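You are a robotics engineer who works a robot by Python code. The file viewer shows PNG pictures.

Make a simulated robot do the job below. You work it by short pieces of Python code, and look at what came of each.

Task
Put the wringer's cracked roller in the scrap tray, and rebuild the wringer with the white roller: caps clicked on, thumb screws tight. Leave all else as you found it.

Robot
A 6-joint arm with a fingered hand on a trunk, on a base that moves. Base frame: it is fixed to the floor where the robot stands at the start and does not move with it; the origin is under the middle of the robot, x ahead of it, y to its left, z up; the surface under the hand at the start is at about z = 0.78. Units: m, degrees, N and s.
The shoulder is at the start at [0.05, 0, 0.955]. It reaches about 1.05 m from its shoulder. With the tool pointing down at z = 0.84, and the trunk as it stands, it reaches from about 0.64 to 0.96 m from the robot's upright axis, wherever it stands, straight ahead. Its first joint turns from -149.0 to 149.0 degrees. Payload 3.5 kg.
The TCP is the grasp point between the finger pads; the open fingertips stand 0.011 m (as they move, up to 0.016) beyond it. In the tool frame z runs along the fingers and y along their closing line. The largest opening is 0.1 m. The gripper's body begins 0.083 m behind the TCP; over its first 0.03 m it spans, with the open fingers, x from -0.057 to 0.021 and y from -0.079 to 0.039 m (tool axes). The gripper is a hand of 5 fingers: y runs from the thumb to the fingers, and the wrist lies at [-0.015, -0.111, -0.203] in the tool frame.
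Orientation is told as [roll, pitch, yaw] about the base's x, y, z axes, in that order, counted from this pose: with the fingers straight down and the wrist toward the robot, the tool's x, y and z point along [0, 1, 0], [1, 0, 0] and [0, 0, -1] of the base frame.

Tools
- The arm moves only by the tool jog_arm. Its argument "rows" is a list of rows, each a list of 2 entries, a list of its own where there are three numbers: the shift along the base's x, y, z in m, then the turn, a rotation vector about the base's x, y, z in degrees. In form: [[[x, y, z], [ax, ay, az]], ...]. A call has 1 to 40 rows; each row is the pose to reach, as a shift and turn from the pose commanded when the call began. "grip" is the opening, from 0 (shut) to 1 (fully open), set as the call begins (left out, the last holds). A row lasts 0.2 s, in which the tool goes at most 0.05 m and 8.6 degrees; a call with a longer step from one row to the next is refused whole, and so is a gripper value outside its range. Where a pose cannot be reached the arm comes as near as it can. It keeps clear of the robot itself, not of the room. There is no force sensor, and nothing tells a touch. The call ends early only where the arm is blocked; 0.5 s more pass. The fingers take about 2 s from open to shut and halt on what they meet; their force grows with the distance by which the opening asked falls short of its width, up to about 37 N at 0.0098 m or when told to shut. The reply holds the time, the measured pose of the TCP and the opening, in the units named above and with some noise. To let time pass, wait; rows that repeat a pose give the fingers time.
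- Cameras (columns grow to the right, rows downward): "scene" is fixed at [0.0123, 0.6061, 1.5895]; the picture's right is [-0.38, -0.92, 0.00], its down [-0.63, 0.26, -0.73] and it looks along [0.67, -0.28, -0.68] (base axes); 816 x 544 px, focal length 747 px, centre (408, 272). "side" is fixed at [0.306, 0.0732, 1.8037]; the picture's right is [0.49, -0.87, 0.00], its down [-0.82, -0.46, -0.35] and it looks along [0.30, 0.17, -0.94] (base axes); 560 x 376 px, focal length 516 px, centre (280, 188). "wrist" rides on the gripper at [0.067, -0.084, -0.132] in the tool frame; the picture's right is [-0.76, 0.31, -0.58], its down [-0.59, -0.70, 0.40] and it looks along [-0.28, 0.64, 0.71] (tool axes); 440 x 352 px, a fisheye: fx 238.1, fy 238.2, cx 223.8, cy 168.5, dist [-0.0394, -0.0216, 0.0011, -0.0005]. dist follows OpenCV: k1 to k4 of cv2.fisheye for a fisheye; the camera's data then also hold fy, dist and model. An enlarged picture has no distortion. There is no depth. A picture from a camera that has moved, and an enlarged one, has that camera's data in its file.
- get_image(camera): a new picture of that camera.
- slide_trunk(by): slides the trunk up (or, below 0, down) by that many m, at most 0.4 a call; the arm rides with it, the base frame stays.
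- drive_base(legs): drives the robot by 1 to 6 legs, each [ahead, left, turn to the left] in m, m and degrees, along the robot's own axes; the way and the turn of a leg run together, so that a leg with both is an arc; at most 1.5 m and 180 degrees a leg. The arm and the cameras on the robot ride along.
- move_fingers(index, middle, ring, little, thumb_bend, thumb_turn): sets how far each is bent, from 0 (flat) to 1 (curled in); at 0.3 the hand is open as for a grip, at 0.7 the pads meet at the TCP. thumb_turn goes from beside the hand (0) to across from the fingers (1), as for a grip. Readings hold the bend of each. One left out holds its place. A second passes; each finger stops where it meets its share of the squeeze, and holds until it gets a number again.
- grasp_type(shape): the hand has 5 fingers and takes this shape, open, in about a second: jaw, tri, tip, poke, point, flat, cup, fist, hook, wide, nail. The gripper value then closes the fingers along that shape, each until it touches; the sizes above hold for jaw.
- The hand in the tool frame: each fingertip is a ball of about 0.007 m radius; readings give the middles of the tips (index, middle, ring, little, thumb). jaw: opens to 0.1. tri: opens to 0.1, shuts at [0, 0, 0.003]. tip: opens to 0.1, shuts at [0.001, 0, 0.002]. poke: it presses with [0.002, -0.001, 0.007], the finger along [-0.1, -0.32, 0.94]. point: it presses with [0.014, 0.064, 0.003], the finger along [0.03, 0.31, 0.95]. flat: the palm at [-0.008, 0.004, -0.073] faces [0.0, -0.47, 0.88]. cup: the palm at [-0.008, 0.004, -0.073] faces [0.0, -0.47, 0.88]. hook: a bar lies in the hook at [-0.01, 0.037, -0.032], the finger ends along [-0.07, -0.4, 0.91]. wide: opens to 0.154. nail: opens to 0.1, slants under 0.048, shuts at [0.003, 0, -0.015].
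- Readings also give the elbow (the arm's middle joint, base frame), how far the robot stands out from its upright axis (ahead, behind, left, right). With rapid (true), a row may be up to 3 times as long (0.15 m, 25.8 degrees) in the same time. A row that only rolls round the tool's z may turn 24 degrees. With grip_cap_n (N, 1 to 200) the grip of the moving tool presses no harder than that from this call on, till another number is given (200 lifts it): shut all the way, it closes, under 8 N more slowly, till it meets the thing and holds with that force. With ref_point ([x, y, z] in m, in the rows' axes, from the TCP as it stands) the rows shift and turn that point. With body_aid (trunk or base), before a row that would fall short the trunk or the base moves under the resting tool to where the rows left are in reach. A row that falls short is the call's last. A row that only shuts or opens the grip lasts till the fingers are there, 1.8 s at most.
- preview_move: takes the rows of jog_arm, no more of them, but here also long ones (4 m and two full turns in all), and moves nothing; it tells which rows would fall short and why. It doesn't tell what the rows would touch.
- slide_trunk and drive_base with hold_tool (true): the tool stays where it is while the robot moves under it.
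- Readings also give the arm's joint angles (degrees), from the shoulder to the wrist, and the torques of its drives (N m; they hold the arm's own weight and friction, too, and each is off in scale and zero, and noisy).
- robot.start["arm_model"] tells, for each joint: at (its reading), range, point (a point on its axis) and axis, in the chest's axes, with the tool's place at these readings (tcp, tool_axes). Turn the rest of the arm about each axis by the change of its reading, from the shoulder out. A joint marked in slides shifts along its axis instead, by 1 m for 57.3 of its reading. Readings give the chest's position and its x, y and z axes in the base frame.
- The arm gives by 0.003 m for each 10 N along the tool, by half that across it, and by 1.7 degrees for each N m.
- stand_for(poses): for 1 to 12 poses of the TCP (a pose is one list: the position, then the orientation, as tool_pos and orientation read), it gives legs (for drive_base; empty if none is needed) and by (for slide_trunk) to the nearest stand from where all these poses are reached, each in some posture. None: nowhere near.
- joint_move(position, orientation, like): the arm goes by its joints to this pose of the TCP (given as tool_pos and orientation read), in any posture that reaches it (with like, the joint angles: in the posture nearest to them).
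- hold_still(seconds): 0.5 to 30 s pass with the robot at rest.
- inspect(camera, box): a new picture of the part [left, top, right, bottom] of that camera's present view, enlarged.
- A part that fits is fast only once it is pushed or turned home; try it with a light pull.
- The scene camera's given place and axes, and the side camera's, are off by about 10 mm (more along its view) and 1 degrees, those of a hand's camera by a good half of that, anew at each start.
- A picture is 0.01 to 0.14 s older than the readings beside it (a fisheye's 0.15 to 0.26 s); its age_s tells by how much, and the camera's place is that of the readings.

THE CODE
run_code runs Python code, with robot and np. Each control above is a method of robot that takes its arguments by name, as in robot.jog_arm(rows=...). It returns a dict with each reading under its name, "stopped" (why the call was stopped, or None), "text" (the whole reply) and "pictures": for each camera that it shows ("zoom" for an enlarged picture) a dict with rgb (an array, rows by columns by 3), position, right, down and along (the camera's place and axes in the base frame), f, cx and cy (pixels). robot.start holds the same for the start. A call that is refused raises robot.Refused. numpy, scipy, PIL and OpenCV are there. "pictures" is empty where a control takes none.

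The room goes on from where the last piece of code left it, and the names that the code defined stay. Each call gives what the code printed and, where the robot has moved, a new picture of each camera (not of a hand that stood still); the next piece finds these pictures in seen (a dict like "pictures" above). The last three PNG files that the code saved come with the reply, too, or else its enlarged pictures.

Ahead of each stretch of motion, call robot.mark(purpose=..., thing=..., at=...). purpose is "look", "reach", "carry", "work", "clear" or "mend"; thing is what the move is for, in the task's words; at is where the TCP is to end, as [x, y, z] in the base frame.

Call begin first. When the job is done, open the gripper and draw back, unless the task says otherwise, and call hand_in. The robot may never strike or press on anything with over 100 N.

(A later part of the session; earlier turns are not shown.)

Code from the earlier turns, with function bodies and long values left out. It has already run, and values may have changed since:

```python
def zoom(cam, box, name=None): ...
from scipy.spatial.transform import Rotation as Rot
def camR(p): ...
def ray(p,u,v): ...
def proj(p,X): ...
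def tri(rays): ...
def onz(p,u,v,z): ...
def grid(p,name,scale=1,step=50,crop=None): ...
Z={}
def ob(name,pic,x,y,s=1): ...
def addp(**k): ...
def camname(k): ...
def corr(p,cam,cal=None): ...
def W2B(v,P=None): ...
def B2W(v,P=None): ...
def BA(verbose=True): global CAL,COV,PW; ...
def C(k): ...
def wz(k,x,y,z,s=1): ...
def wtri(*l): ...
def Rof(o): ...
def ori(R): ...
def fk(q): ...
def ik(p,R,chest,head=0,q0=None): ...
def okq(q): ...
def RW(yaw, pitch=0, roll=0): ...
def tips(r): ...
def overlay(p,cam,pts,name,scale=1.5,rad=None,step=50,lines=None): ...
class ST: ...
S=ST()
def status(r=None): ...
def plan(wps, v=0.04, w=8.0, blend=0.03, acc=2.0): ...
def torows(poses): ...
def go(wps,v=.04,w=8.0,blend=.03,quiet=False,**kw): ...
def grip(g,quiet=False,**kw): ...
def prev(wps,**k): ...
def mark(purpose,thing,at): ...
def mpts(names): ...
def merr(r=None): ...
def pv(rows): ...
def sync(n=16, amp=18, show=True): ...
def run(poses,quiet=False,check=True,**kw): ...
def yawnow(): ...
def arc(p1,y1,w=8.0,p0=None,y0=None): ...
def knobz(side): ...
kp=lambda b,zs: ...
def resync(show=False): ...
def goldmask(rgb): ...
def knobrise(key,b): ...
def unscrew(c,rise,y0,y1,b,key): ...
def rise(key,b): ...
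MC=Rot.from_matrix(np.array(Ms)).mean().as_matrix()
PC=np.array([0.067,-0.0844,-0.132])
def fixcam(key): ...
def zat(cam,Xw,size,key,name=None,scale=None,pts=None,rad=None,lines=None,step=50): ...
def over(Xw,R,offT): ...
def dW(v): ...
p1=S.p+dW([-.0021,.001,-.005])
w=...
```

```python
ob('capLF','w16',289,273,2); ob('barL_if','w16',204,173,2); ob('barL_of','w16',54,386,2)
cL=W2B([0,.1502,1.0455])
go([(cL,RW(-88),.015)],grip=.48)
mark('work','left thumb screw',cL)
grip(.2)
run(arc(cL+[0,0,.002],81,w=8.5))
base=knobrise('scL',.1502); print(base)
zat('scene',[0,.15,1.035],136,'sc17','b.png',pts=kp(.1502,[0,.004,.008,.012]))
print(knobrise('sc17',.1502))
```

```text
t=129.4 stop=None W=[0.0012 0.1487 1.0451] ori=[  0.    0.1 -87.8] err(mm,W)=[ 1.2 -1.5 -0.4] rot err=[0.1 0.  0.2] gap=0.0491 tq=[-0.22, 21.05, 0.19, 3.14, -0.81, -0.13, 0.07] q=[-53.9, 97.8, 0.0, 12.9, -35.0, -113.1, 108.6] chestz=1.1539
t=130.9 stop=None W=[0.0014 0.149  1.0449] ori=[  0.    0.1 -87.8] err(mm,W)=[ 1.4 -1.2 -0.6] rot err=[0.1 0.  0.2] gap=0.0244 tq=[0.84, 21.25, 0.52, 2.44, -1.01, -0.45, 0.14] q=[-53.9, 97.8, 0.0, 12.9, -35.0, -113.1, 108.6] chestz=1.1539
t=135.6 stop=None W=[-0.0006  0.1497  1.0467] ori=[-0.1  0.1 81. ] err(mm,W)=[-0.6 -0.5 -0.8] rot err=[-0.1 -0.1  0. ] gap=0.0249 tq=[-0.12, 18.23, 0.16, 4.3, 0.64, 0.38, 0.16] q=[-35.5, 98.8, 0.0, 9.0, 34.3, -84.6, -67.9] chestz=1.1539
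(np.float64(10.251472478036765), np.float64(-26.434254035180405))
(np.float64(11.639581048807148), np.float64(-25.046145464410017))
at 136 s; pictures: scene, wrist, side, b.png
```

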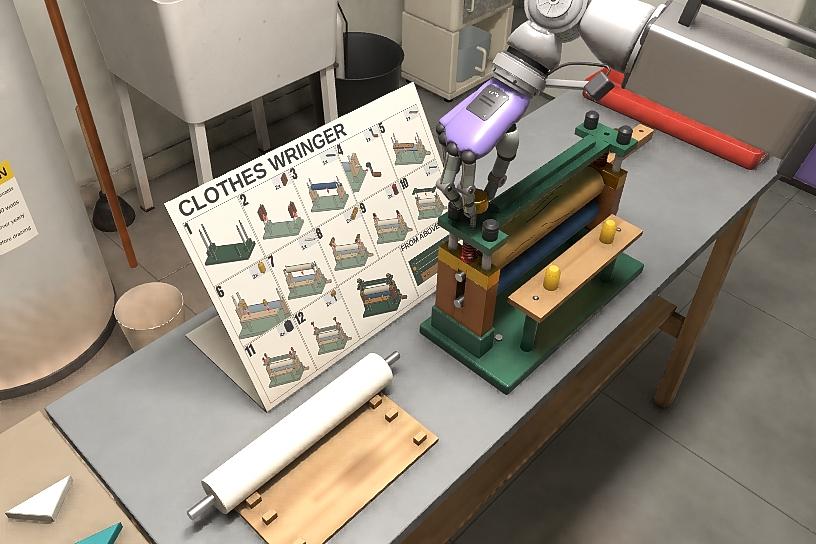

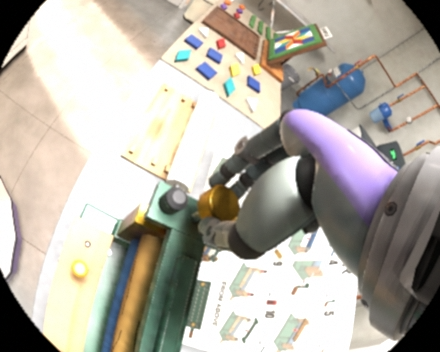

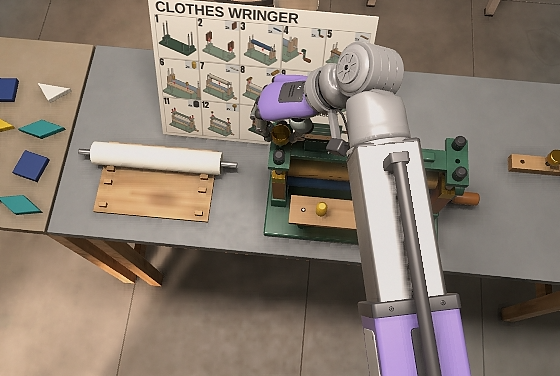

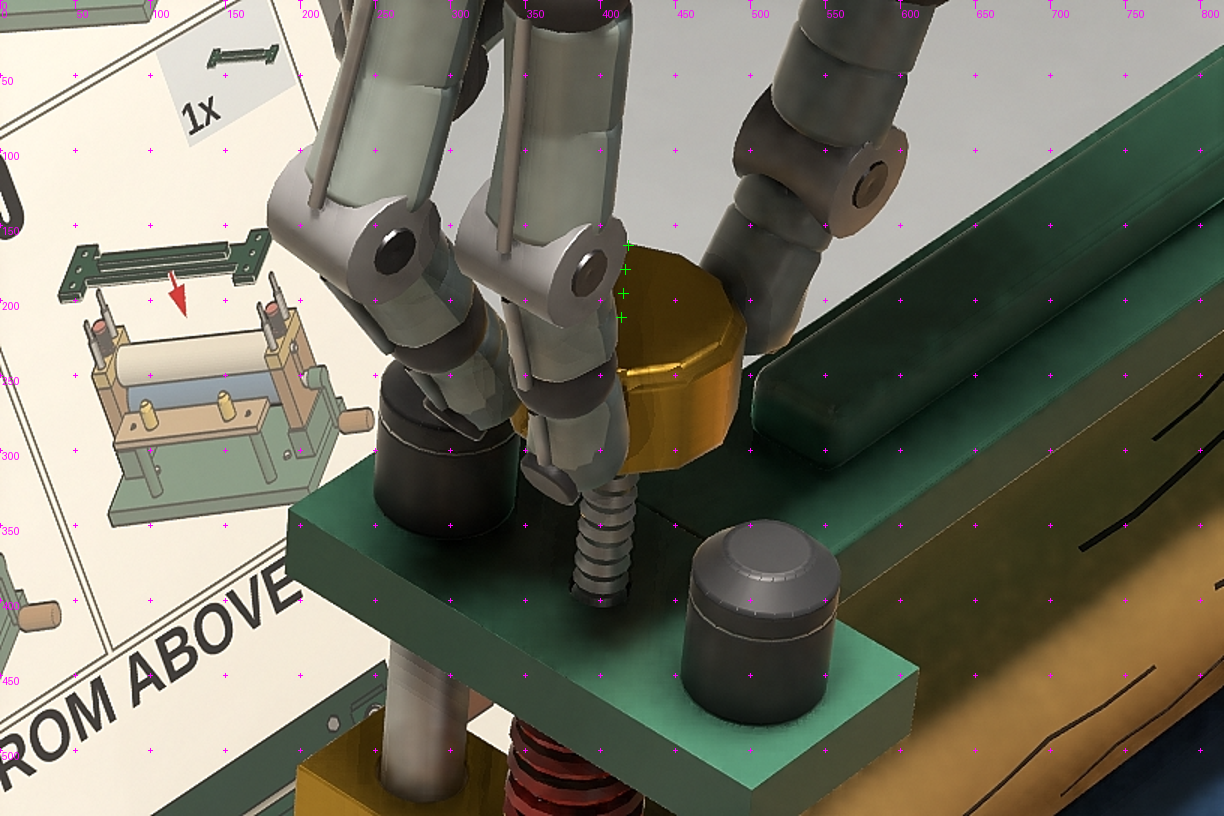

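```python
def back(p1,y1,w=15):
    y0=yawnow(); sg=np.sign(y1-y0); ys=[y0+sg*4,y0+sg*12]; rest=abs(y1-ys[-1])-12
    n=int(np.ceil(rest/w)); ys+=list(ys[-1]+sg*rest*np.arange(1,n+1)/n); ys+=[y1-sg*4,y1]
    ps=[((S.p+p1)/2,RW(ys[0]))]+[(p1,RW(y)) for y in ys[1:]]
    try: return run(ps,quiet=True)
    except robot.Refused as e:
        print('refused',e); return run(arc(p1,y1,w=8.5),quiet=True)
def riseL(key):
    a=knobrise(key,.1502); return (a[0]-base[0]+a[1]-base[1])/2000
def unscrew(c,rise,y0,y1,b,key,lift=.004):
    grip(.46,quiet=True); resync()
    back(c+[0,0,rise-.0005],y0)
    grip(.2,quiet=True)
    run(arc(c+[0,0,rise+lift],y1,w=8.5))
    zat('scene',[0,b,1.035],136,key,'b.png',pts=kp(b,[0,.004,.008,.012]))
h=.0014
for i in range(2,10):
    unscrew(cL,h,-88,81,.1502,f'sc18L{i}',lift=.003 if i<7 else .0045)
    h2=riseL(f'sc18L{i}'); print(i,h,h2)
    if abs(h2-.00141*i)>.0011: break
    h=.00141*i
```

```text
t=146.7 stop=None W=[0.0017 0.1497 1.0487] ori=[ 0.   0.  81.4] err(mm,W)=[ 1.7 -0.5 -1.2] rot err=[0.  0.  0.4] gap=0.0237 tq=[-0.79, 20.3, 0.17, -1.04, 1.36, -0.39, 0.22] q=[-35.5, 99.0, 0.0, 9.1, 34.4, -84.9, -68.1] chestz=1.1538
2 0.0014 0.0017193722056527054
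at 147 s; pictures: scene, wrist, side, b.png
```

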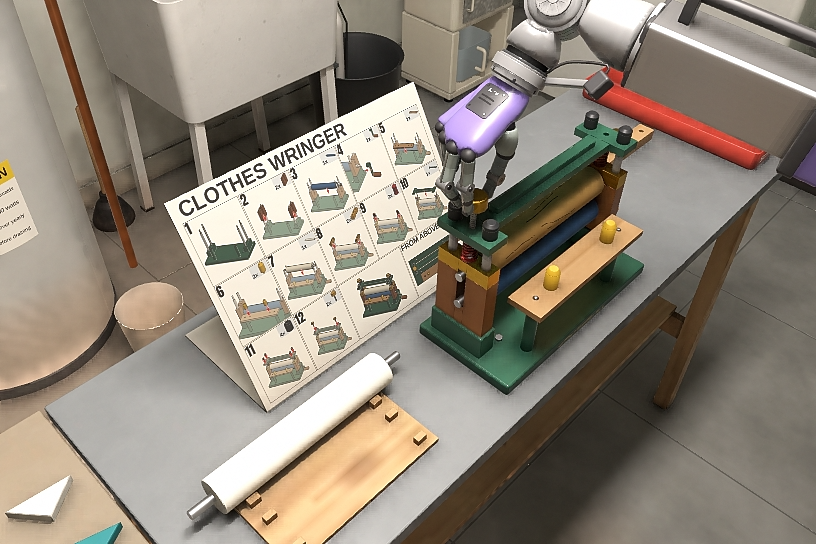

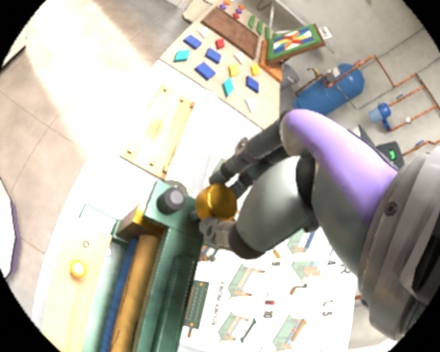

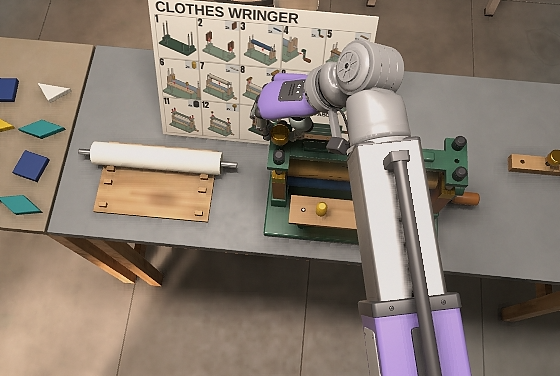

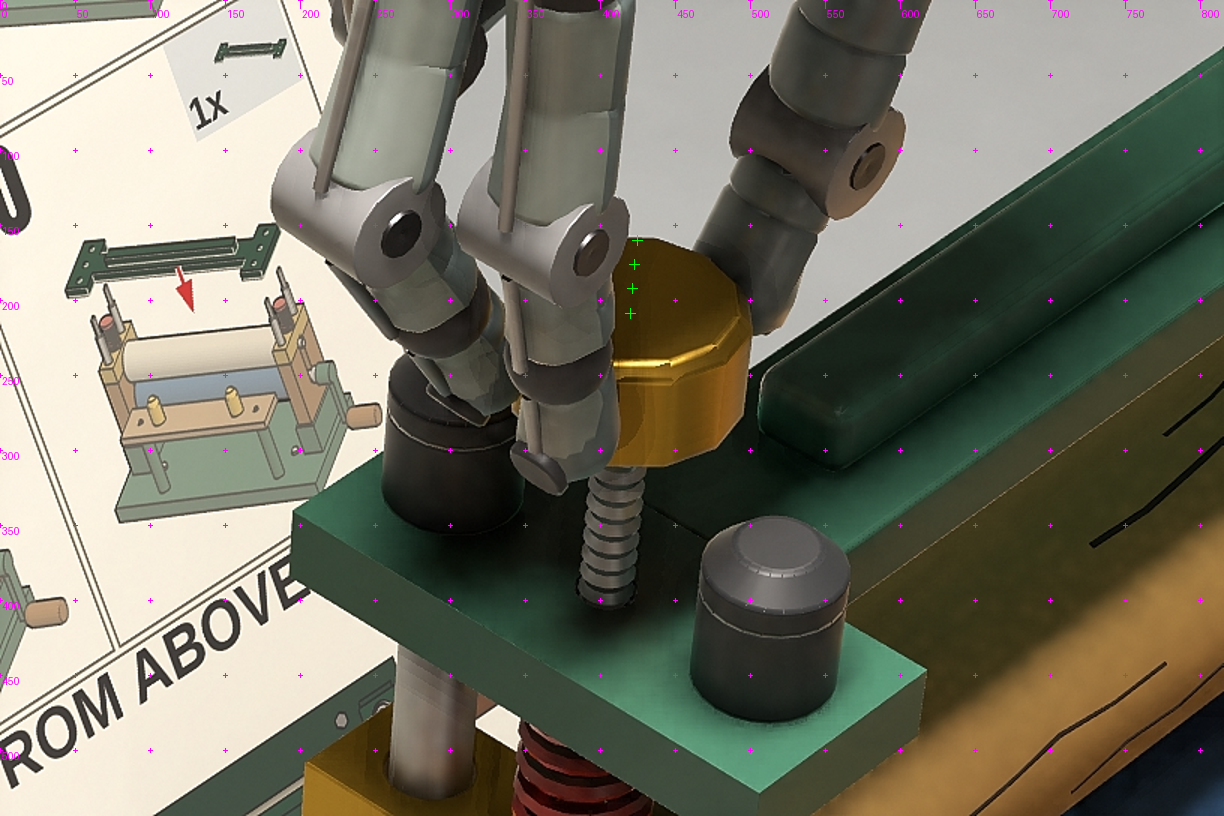

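```python
cL=W2B([0,.1502,1.045])
h=.0028
for i in range(3,10):
    unscrew(cL,h,-88,81,.1502,f'sc18L{i}',lift=.0025 if i<8 else .0045)
    h2=riseL(f'sc18L{i}'); print(i,h,h2)
    if h2-.00141*i>.0011 or h2-.00141*i<-.002: break
    h=.00141*i
```

```text
t=157.7 stop=None W=[0.0013 0.1503 1.0493] ori=[-0.4  0.  81.2] err(mm,W)=[ 1.3  0.1 -1. ] rot err=[ 0.1 -0.4  0.2] gap=0.0231 tq=[0.95, 19.51, -0.09, 0.9, 0.75, -0.18, 0.07] q=[-35.5, 99.1, 0.0, 9.0, 34.3, -84.6, -68.0] chestz=1.1534
3 0.0028 0.0029542217785525457
t=168.7 stop=None W=[-0.0011  0.1497  1.0505] ori=[-0.1 -0.1 81. ] err(mm,W)=[-1.1 -0.5 -1.2] rot err=[ 0.1 -0.1  0. ] gap=0.0244 tq=[0.01, 20.14, 0.99, 2.58, 0.78, 0.08, 0.14] q=[-35.5, 99.1, 0.0, 9.0, 34.4, -84.7, -67.7] chestz=1.1533
4 0.00423 0.0032011916931325127
at 169 s; pictures: scene, wrist, side, b.png
```

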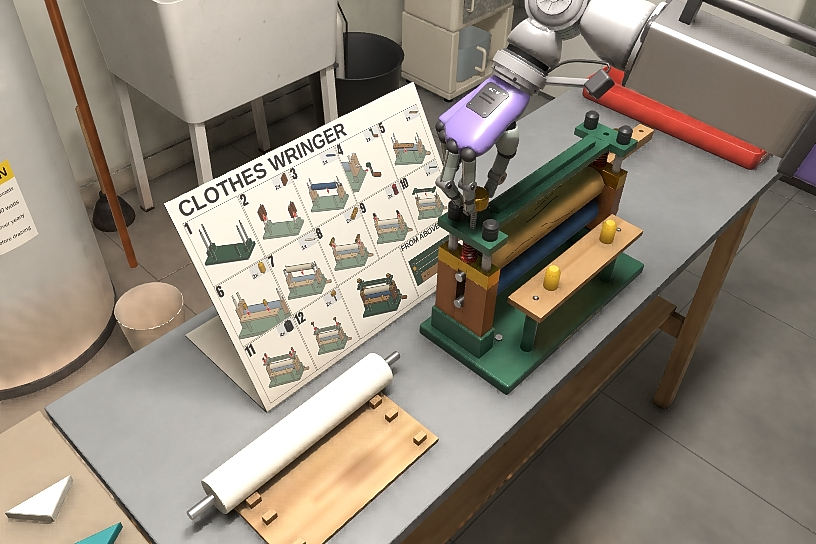

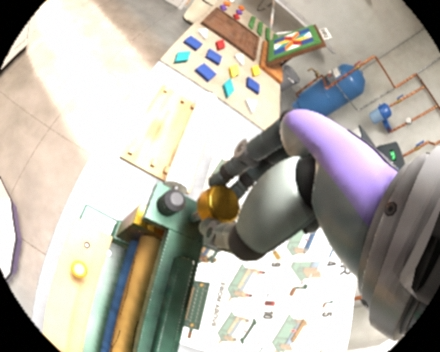

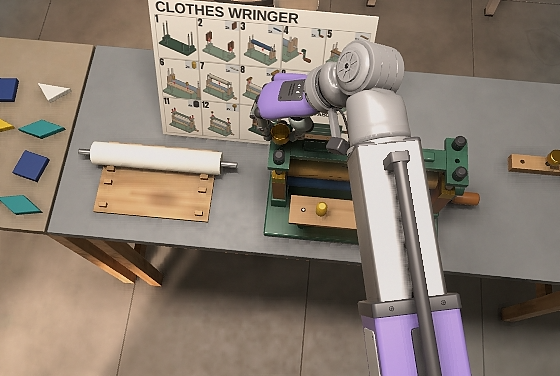

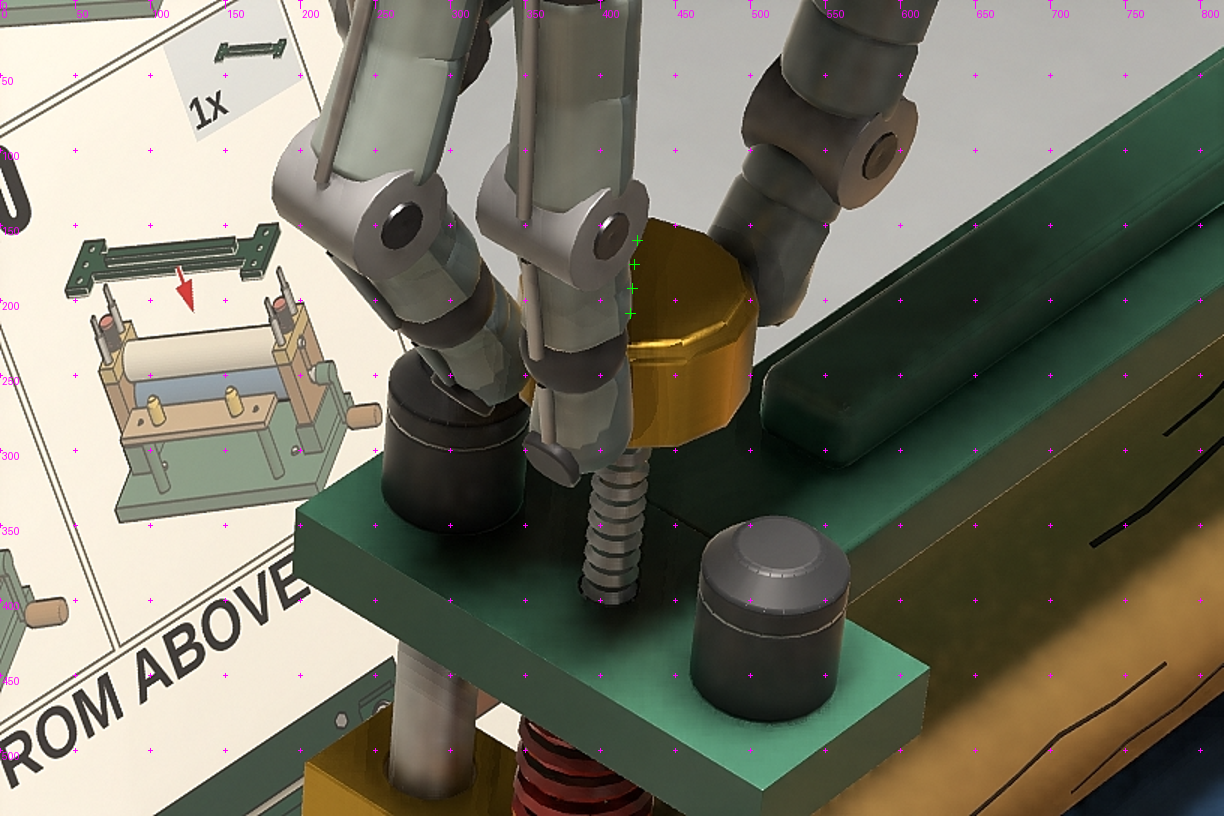

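```python
def knoblow(key,b,off=(18,30)):
    p=C(key); m=goldmask(Z[key]['rgb'])
    u0,v0=proj(p,W2B([0,b,PW['zk']]))[0]; u1,v1=proj(p,W2B([0,b,PW['zk']+.01]))[0]
    t=max(0,int(v0-110)); sub=m[t:int(v0+115),int(u0+off[0]):int(u0+off[1])]; rows=np.where(sub.mean(1)>.5)[0]+t
    return (rows.max()-v0)/(v1-v0)*.01
bL=knoblow('scL',.1502)
riseL=lambda k: knoblow(k,.1502)-bL
print([round(riseL(k),4) for k in ('sc17','sc18L2','sc18L3','sc18L4')])
h=.0056
for i in range(5,10):
    unscrew(cL,h,-88,81,.1502,f'sc18L{i}',lift=.0025 if i<8 else .0045)
    h2=riseL(f'sc18L{i}'); print(i,h,h2)
    if h2-.00141*i>.0009 or h2-.00141*i<-.002: break
    h=.00141*i
```

```text
[np.float64(0.0016), np.float64(0.0017), np.float64(0.0034), np.float64(0.0046)]
t=180.3 stop=None W=[0.0012 0.1499 1.0527] ori=[ 0.  -0.1 81.2] err(mm,W)=[ 1.2 -0.3 -0.4] rot err=[0.1 0.  0.2] gap=0.0225 tq=[-0.39, 19.71, 0.29, 1.26, 1.06, -0.57, 0.27] q=[-35.4, 99.3, 0.0, 9.1, 34.5, -85.1, -67.9] chestz=1.1533
5 0.0056 0.005860558757998395
t=191.1 stop=None W=[0.0013 0.1501 1.0549] ori=[ 0.1 -0.1 81.3] err(mm,W)=[ 1.3 -0.1  0.4] rot err=[0.1 0.1 0.3] gap=0.0238 tq=[-1.12, 21.0, 0.37, 3.15, 1.39, 0.29, 0.12] q=[-35.5, 99.4, 0.0, 9.2, 34.5, -85.3, -67.6] chestz=1.1531
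6 0.00705 0.007095408330898233
t=202.1 stop=None W=[-0.0004  0.1499  1.0556] ori=[ 0.   0.  80.9] err(mm,W)=[-0.4 -0.3 -0.4] rot err=[ 0.   0.  -0.1] gap=0.0237 tq=[0.79, 21.29, 0.41, 4.23, 0.92, 0.44, 0.15] q=[-35.5, 99.6, 0.0, 9.1, 34.3, -85.2, -67.4] chestz=1.1538
7 0.00846 0.00981207739127788
t=213.2 stop=None W=[0.0013 0.1494 1.0584] ori=[-0.1 -0.2 81.2] err(mm,W)=[ 1.3 -0.8 -1. ] rot err=[ 0.2 -0.   0.2] gap=0.0237 tq=[-1.16, 21.75, -0.68, 1.9, 1.49, -0.39, 0.16] q=[-35.4, 99.7, 0.0, 9.1, 34.7, -85.4, -67.7] chestz=1.154
8 0.00987 0.010306017220437814
t=224.9 stop=None W=[-0.0003  0.1489  1.0601] ori=[ 0.   0.1 81. ] err(mm,W)=[-0.3 -1.3 -0.7] rot err=[-0.1 -0.   0. ] gap=0.0233 tq=[0.04, 18.78, -0.01, 3.67, 0.62, 0.28, 0.17] q=[-35.5, 100.0, 0.0, 9.2, 34.2, -85.6, -67.2] chestz=1.1538
9 0.01128 0.013269656195397429
at 225 s; pictures: scene, wrist, side, b.png
```

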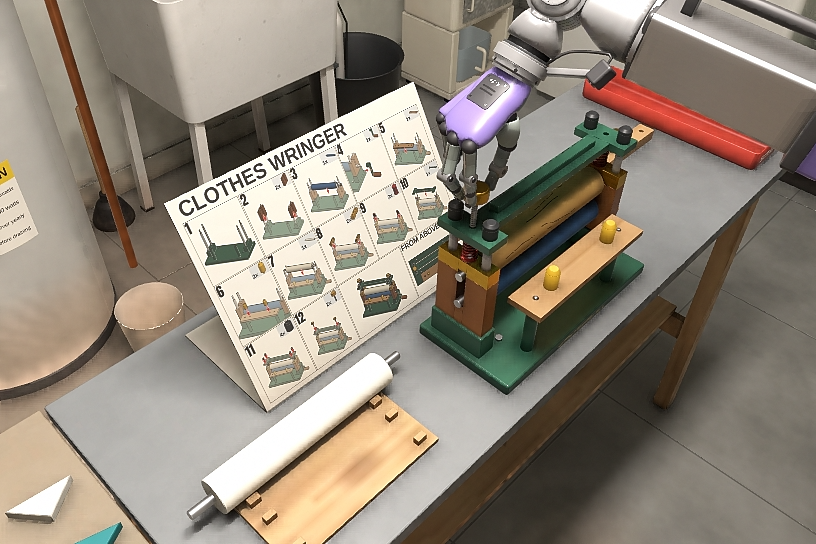

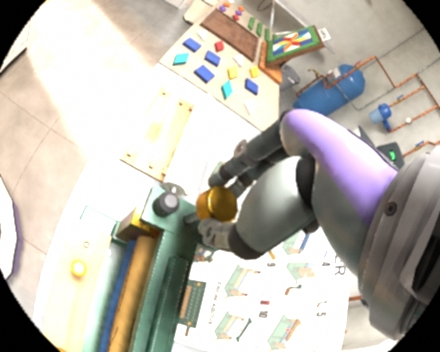

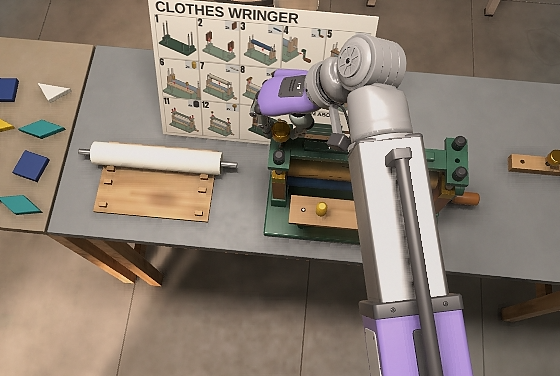

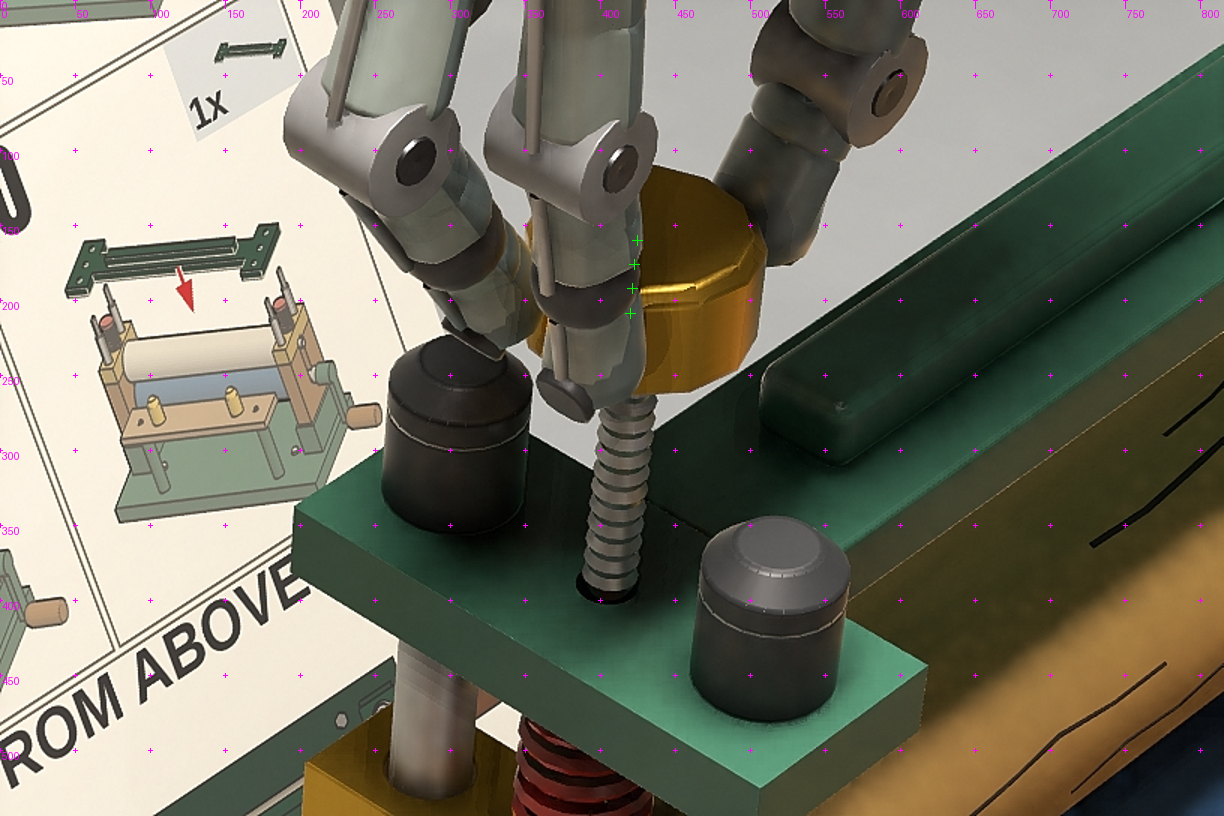

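```python
resync(True)
zat('wrist',[0,.15,1.035],100,'w19',None)
tipT=S.R.T@(W2B([0,.1497,1.0055])-S.p); print(tipT)
R=RW(15)
mark('carry','left thumb screw',over([PW['ra'],PW['rb1'],.79],R,tipT))
go([(S.p+[0,0,.045],S.R,.02),(W2B([.04,-.22,1.11]),RW(30)),(over([PW['ra'],PW['rb1'],.93],R,tipT),R),(over([PW['ra'],PW['rb1'],.814],R,tipT),R,.03)],v=.048,blend=.06)
resync(True)
tp=S.p+S.R@tipT
zat('wrist',[PW['ra'],PW['rb1'],.83],100,'w20','a.png',pts=np.r_[mpts(['rk1','rk2','rk3']),[tp]])
zat('side',[PW['ra'],PW['rb1'],.83],93,'si20','c.png',pts=np.r_[mpts(['rk1','rk2','rk3']),[tp]])
```

```text
resync [ 0.  -0.1  0.3] [-0.1 -0.   0. ]
[-0.     -0.0003  0.0555]
t=229.9 stop=None W=[ 0.1044 -0.3531  0.8653] ori=[ 0.2  0.  15. ] err(mm,W)=[-1.1 -1.2 -4.2] rot err=[0.2 0.1 0. ] gap=0.0225 tq=[-0.52, 22.0, -0.12, -3.85, 0.58, 0.7, 0.1] q=[2.5, 83.1, 0.0, 12.3, 28.2, -56.8, -50.9] chestz=1.1533
resync [-0.1 -0.1 -0.3] [0.2 0.1 0. ]
at 230 s; pictures: scene, wrist, side, a.png, c.png
```

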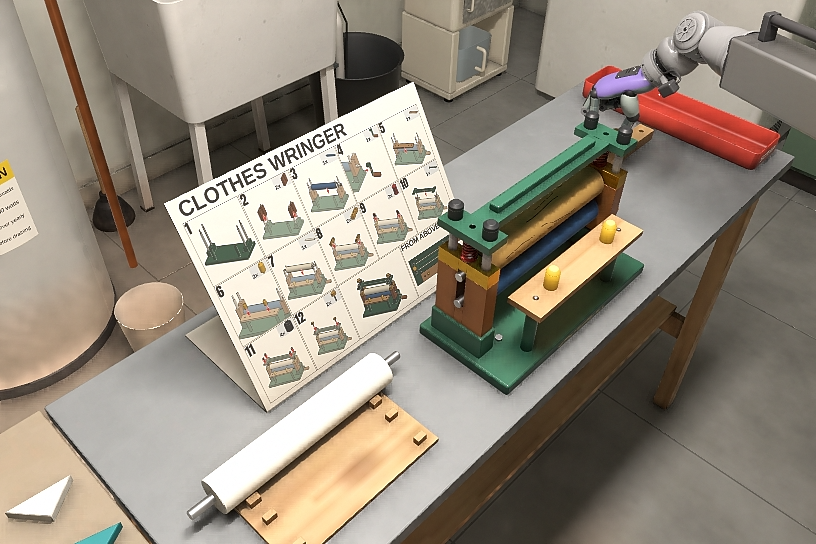

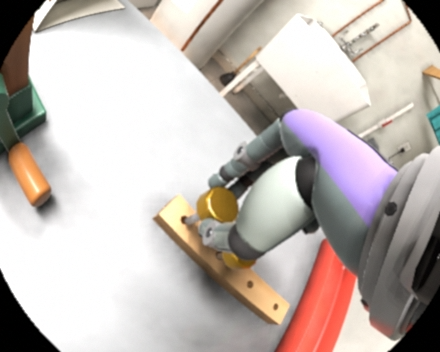

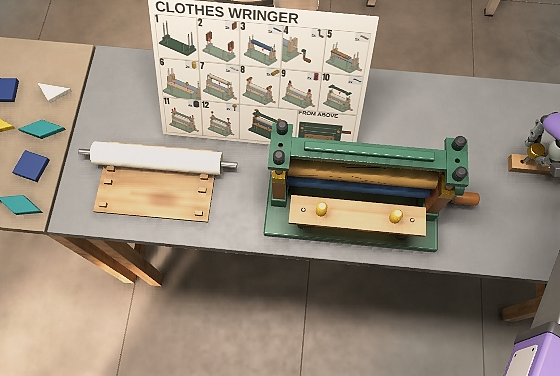

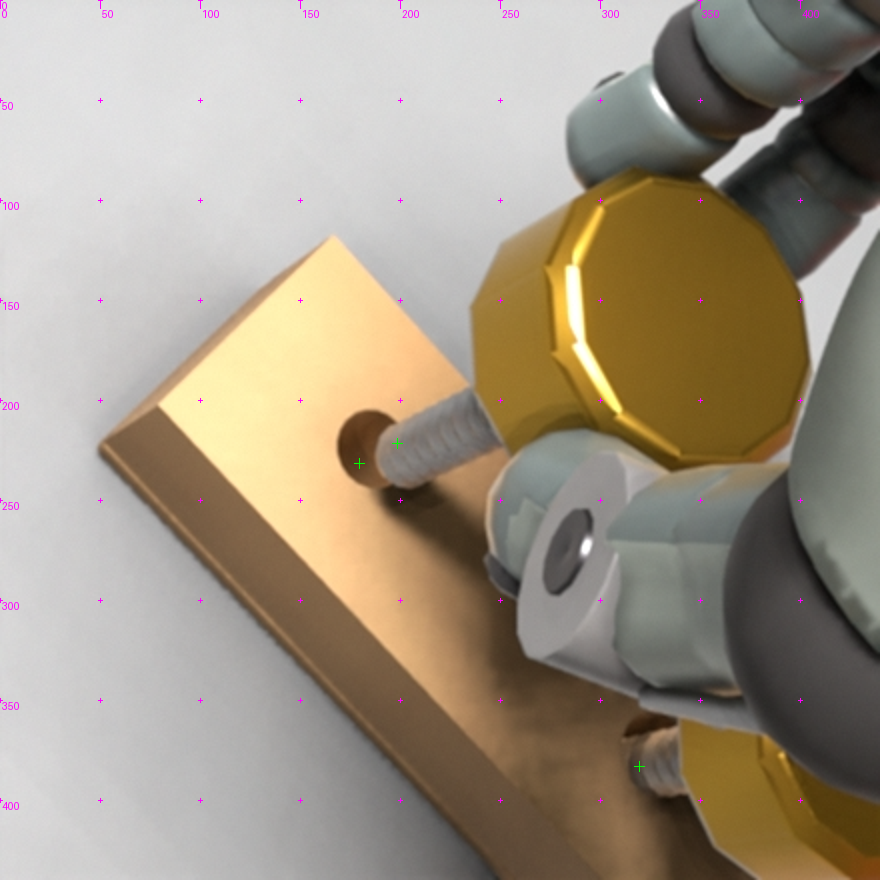

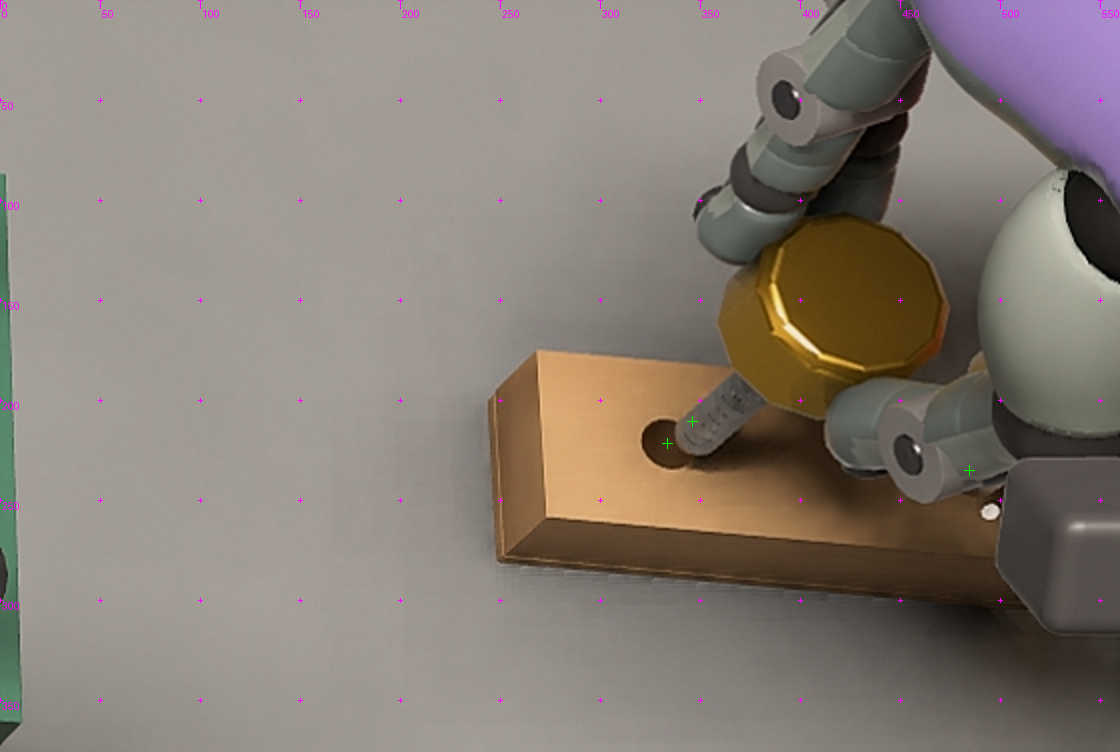

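```python
print(wtri(('w20',370,448,2),('si20',668,444,2)), wtri(('w20',406,459,2),('si20',694,438,2)))
for zt in (.809,.811,.8135):
  for k,h,t in (('w20',(370,448),(406,459)),('si20',(668,444),(694,438))):
    print(zt,k,wz(k,*t,zt,2)-wz(k,*h,PW['zr'],2))
print(B2W(seen['wrist']['position']-S.R@PC), B2W(S.p))
q=np.array(S.r['joint angles']); ch=np.array(S.r['chest position']); Ac=np.array(S.r['chest axes']).T
print(B2W(ch+Ac@fk(q)[0]))
for p,R,r in S.log[-14:]:
    q=np.array(r['joint angles']); print(np.round((B2W(np.array(r['chest position'])+np.array(r['chest axes']).T@fk(q)[0])-B2W(p))*1000,1),np.round((B2W(r['tool_pos'])-B2W(p))*1000,1))
```

```text
(array([ 0.1045, -0.3507,  0.8073]), array([1., 1.])) (array([ 0.1051, -0.3542,  0.8101]), array([1.3, 1.3]))
0.809 w20 [-0.0005 -0.0032  0.0055]
0.809 si20 [-0.001  -0.002   0.0055]
0.811 w20 [-0.0016 -0.0028  0.0075]
0.811 si20 [-0.002  -0.0011  0.0075]
0.8135 w20 [-0.0029 -0.0022  0.01  ]
0.8135 si20 [-0.0032  0.0001  0.01  ]
[ 0.1054 -0.3525  0.8658] [ 0.1054 -0.352   0.8692]
[ 0.1047 -0.3539  0.867 ]
[-1.2 -0.1  0.4] [ 1.3 -0.1  0.4]
[-1.7  0.9  1.7] [1.5 0.1 0.5]
[-0.9 -1.8  2.2] [-0.4 -0.9 -1.1]
[-0.5 -1.5  0.8] [-0.   0.1 -0.3]
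[-0.8 -1.9  1.4] [-0.4 -0.3 -0.4]
[ 0.7 -1.7  3.2] [ 0.7 -0.2  1.5]
[-2.2 -1.9  1.2] [-0.5 -0.3  0.4]
[-2.3 -2.   1.4] [-0.7  0.1  0.4]
[-0.2 -0.5 -0.4] [ 1.3 -0.8 -1. ]
[-0.5 -0.7  1.3] [ 1.8 -0.1 -1.2]
[-1.9 -1.1  3.3] [-1.2  0.6  0.8]
[-0.6  0.6  3.6] [-0.9  0.8  0.7]
[-1.  -0.8  1.3] [-0.3 -1.3 -0.7]
[-0.8 -2.  -2.5] [-1.1 -1.2 -4.2]
at 230 s; pictures: none, as the robot has not moved
```

```python
go([(S.p+dW([.0005,.0018,-.003]),RW(15),.004)])
tp=S.p+S.R@tipT
zat('wrist',[PW['ra'],PW['rb1'],.83],100,'w21','a.png',pts=np.r_[mpts(['rk1','rk2','rk3']),[tp]])
zat('side',[PW['ra'],PW['rb1'],.83],93,'si21','c.png',pts=np.r_[mpts(['rk1','rk2','rk3']),[tp]])
```

```text
t=230.7 stop=None W=[ 0.1051 -0.3497  0.8627] ori=[-0.1 -0.2 15. ] err(mm,W)=[-0.8  0.5 -3.5] rot err=[ 0.  -0.2  0. ] gap=0.0229 tq=[-0.84, 21.47, -0.24, -4.05, 0.54, 0.66, 0.14] q=[2.2, 82.8, 0.0, 12.2, 28.1, -56.2, -51.0] chestz=1.1533
at 231 s; pictures: scene, wrist, side, a.png, c.png
```

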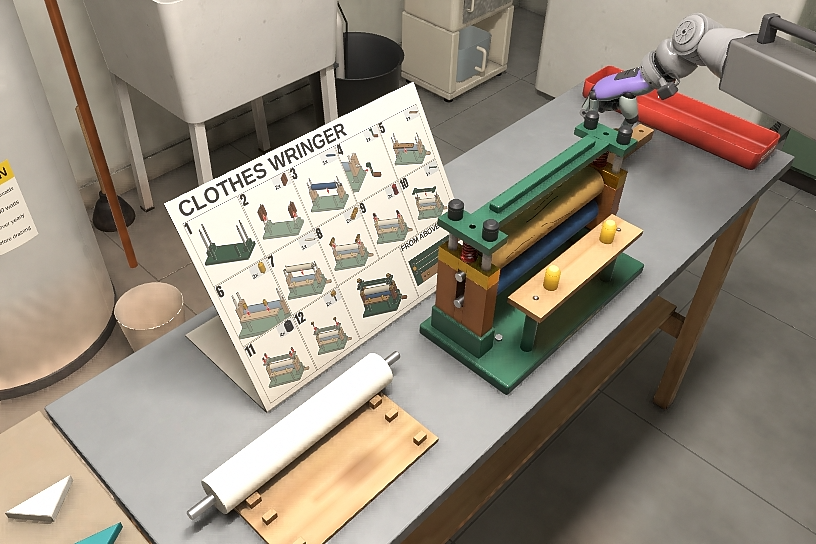

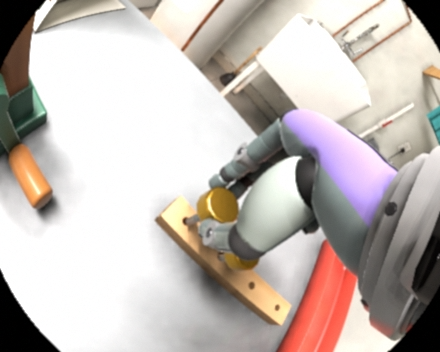

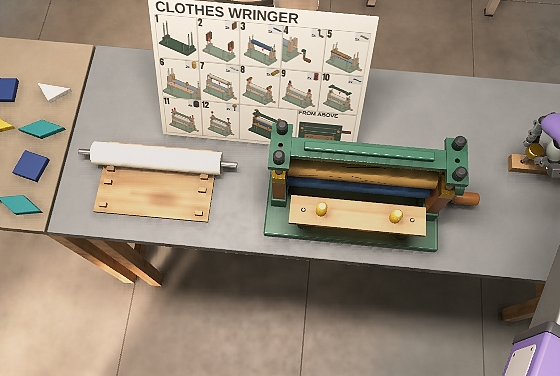

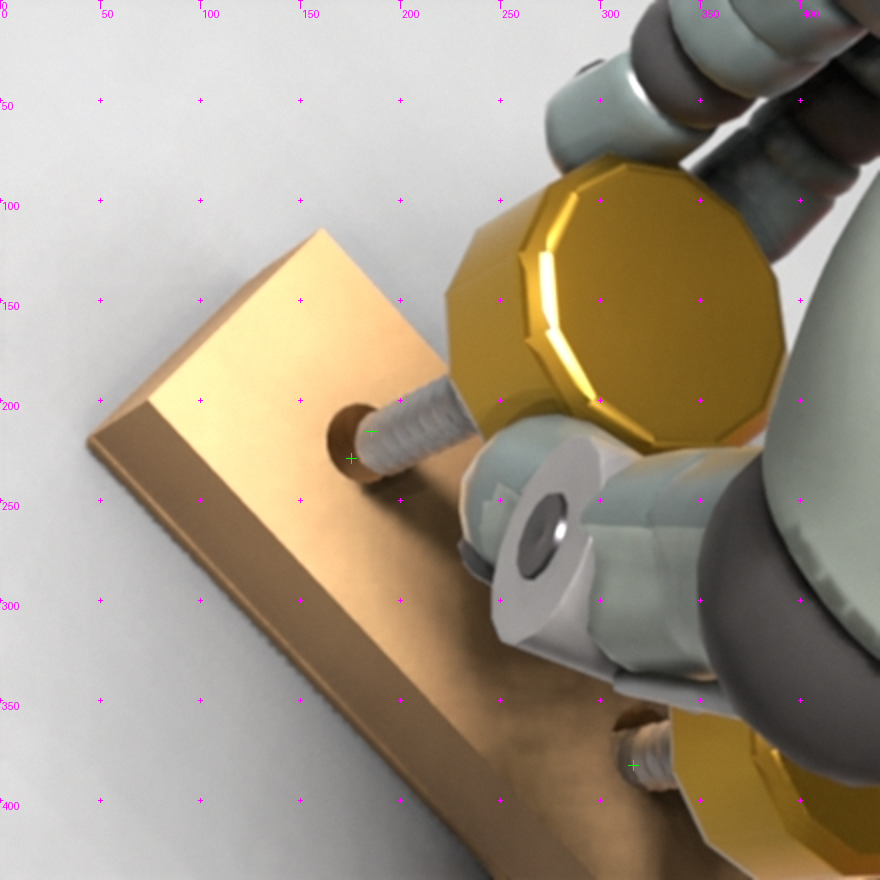

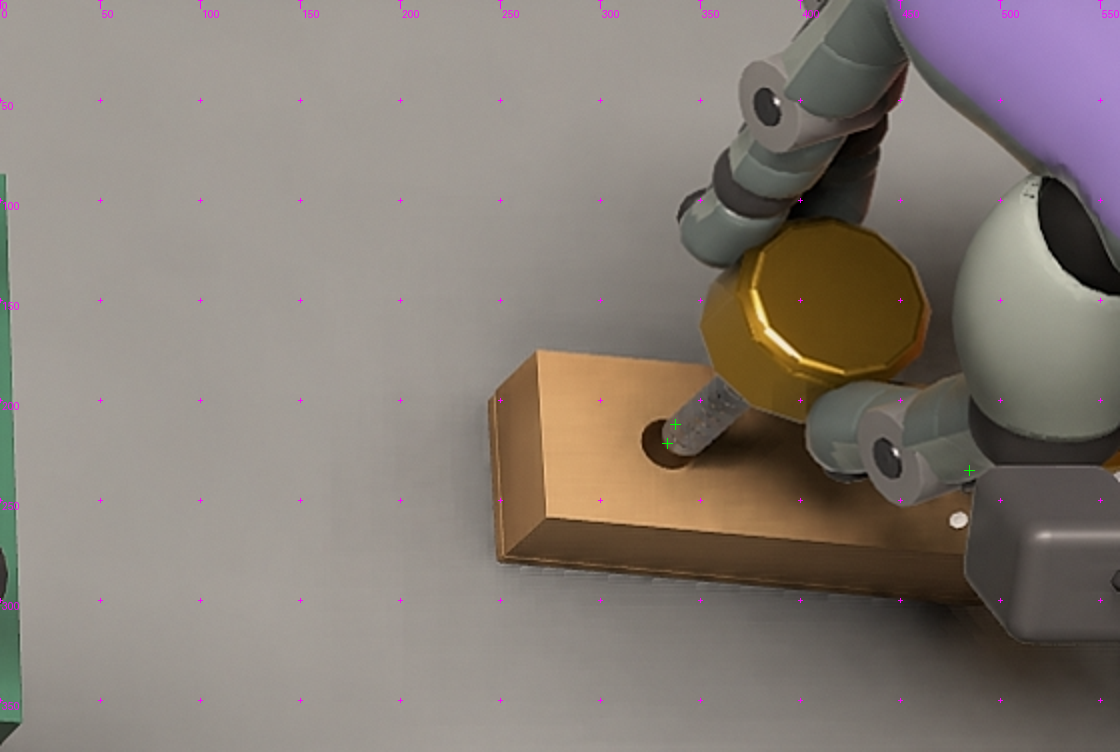

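```python
p1=S.p+dW([.0003,.0009,-.001])
go([(p1,RW(15),.004),(p1+[0,0,-.0175],RW(15),.006)],blend=.001)
zat('wrist',[PW['ra'],PW['rb1'],.82],100,'w22','a.png',pts=mpts(['rk1','rk2','rk3']))
```

```text
t=232.0 stop=None W=[ 0.104  -0.3482  0.8463] ori=[-0.1 -0.2 15. ] err(mm,W)=[-2.2  1.  -1.4] rot err=[ 0.  -0.2  0. ] gap=0.0229 tq=[-0.06, 22.1, -0.04, -5.02, 0.7, 0.63, 0.07] q=[2.1, 81.4, 0.0, 12.3, 28.5, -54.9, -51.6] chestz=1.1533
at 232 s; pictures: scene, wrist, side, a.png
```

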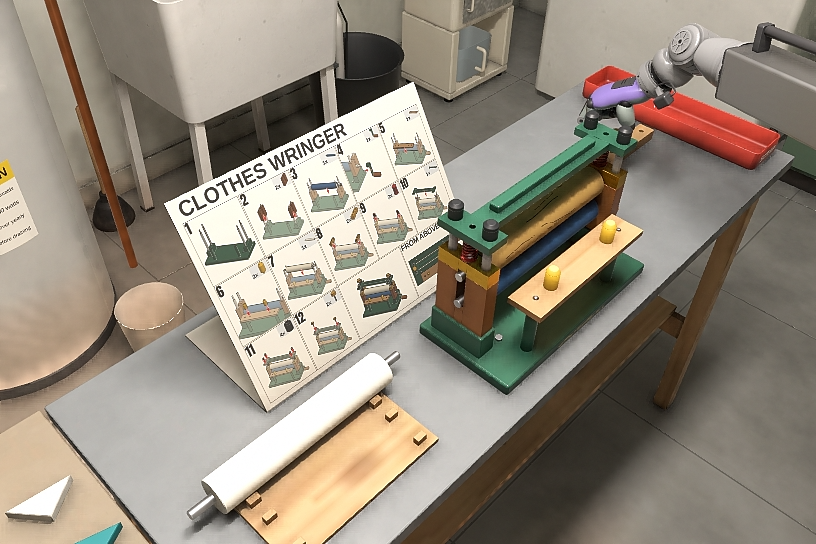

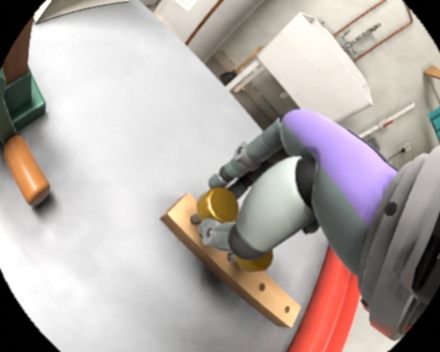

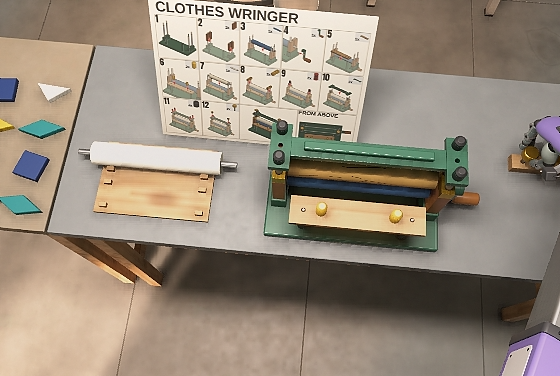

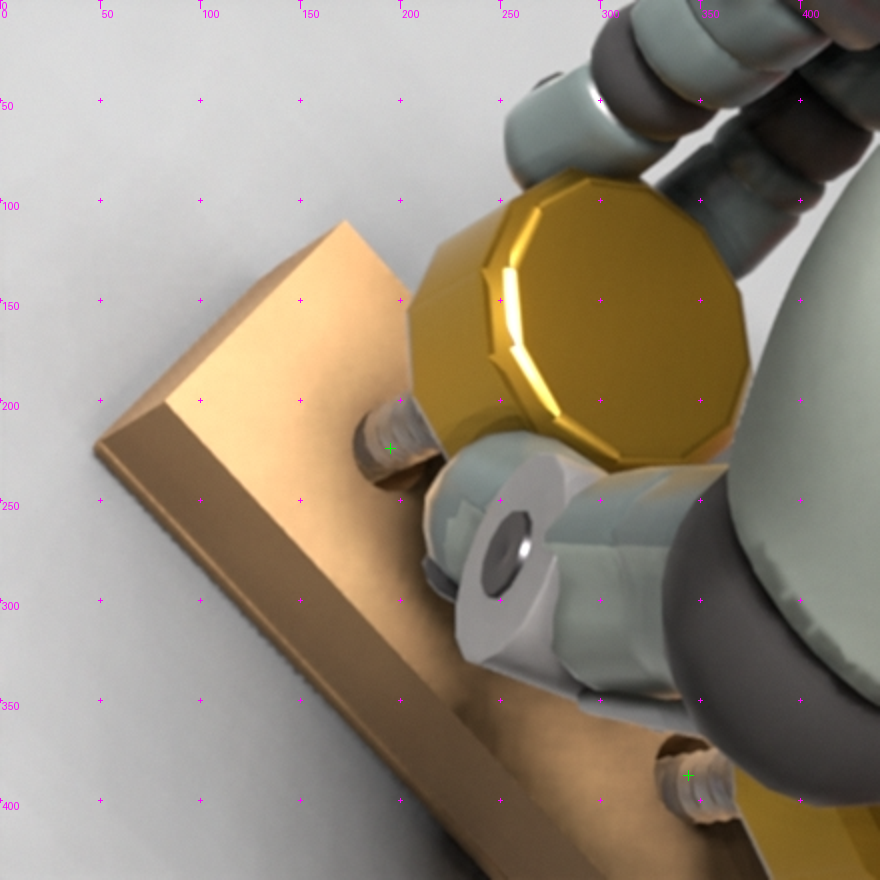

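```python
rackL=(S.p.copy(),S.R.copy())
def fixcam(key):
    p=Z[key]; R=Rot.from_matrix(np.array([Rof(S.r['orientation']),(MC.T@camR(p)).T])).mean().as_matrix()
    pos=.2*S.p+.4*np.array(S.r['tool_pos'])+.4*(p['position']-R@PC)
    p['position']=pos+R@PC; p['right'],p['down'],p['along']=MC@R.T; p['tp']=pos; p['tR']=R
CAPS={'RN':[-.028,-.1502],'RF':[.028,-.1502],'LN':[-.028,.1502],'LF':[.028,.1502]}
capT=np.array([0,.001,0])
def capgrip(n,z=1.0205,yaw=45): return over([*CAPS[n],z],RW(yaw),capT)
mark('clear','left thumb screw',S.p+[0,0,.06])
grip(.46)
mark('reach','right front cap',capgrip('RN'))
go([(S.p+[0,0,.07],RW(15),.03),(W2B([.06,-.29,1.07]),RW(25)),(capgrip('RN',1.085),RW(45)),(capgrip('RN',1.04),RW(45),.025),(capgrip('RN'),RW(45),.008)],blend=.04)
resync(True)
zat('wrist',[*CAPS['RN'],1.02],100,'w23','a.png',pts=np.r_[mpts(['capRN','capRF','barR_in','barR_on']),tips(S.r)])
zat('scene',[*CAPS['RN'],1.07],200,'sc23','b.png',pts=tips(S.r),rad=.007)
```

```text
t=233.7 stop=None W=[ 0.106  -0.3501  0.8466] ori=[-0.1 -0.2 15. ] err(mm,W)=[-0.2 -0.8 -1.1] rot err=[ 0.  -0.2  0. ] gap=0.0456 tq=[0.05, 20.93, 0.09, -3.33, 0.49, 0.61, 0.09] q=[2.1, 81.5, 0.0, 12.3, 28.4, -54.9, -51.6] chestz=1.1533
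t=237.3 stop=None W=[-0.0293 -0.1531  1.0197] ori=[-0.2  0.2 45.1] err(mm,W)=[-0.6 -2.2 -0.8] rot err=[-0.3 -0.1  0.1] gap=0.0462 tq=[0.03, 16.59, 0.48, 3.36, 0.66, 0.43, 0.07] q=[-7.8, 97.4, 0.0, 3.8, 32.2, -79.1, -61.9] chestz=1.1533
resync [-0.1 -0.1  0.3] [-0.3 -0.1  0.1]
at 237 s; pictures: scene, wrist, side, a.png, b.png
```

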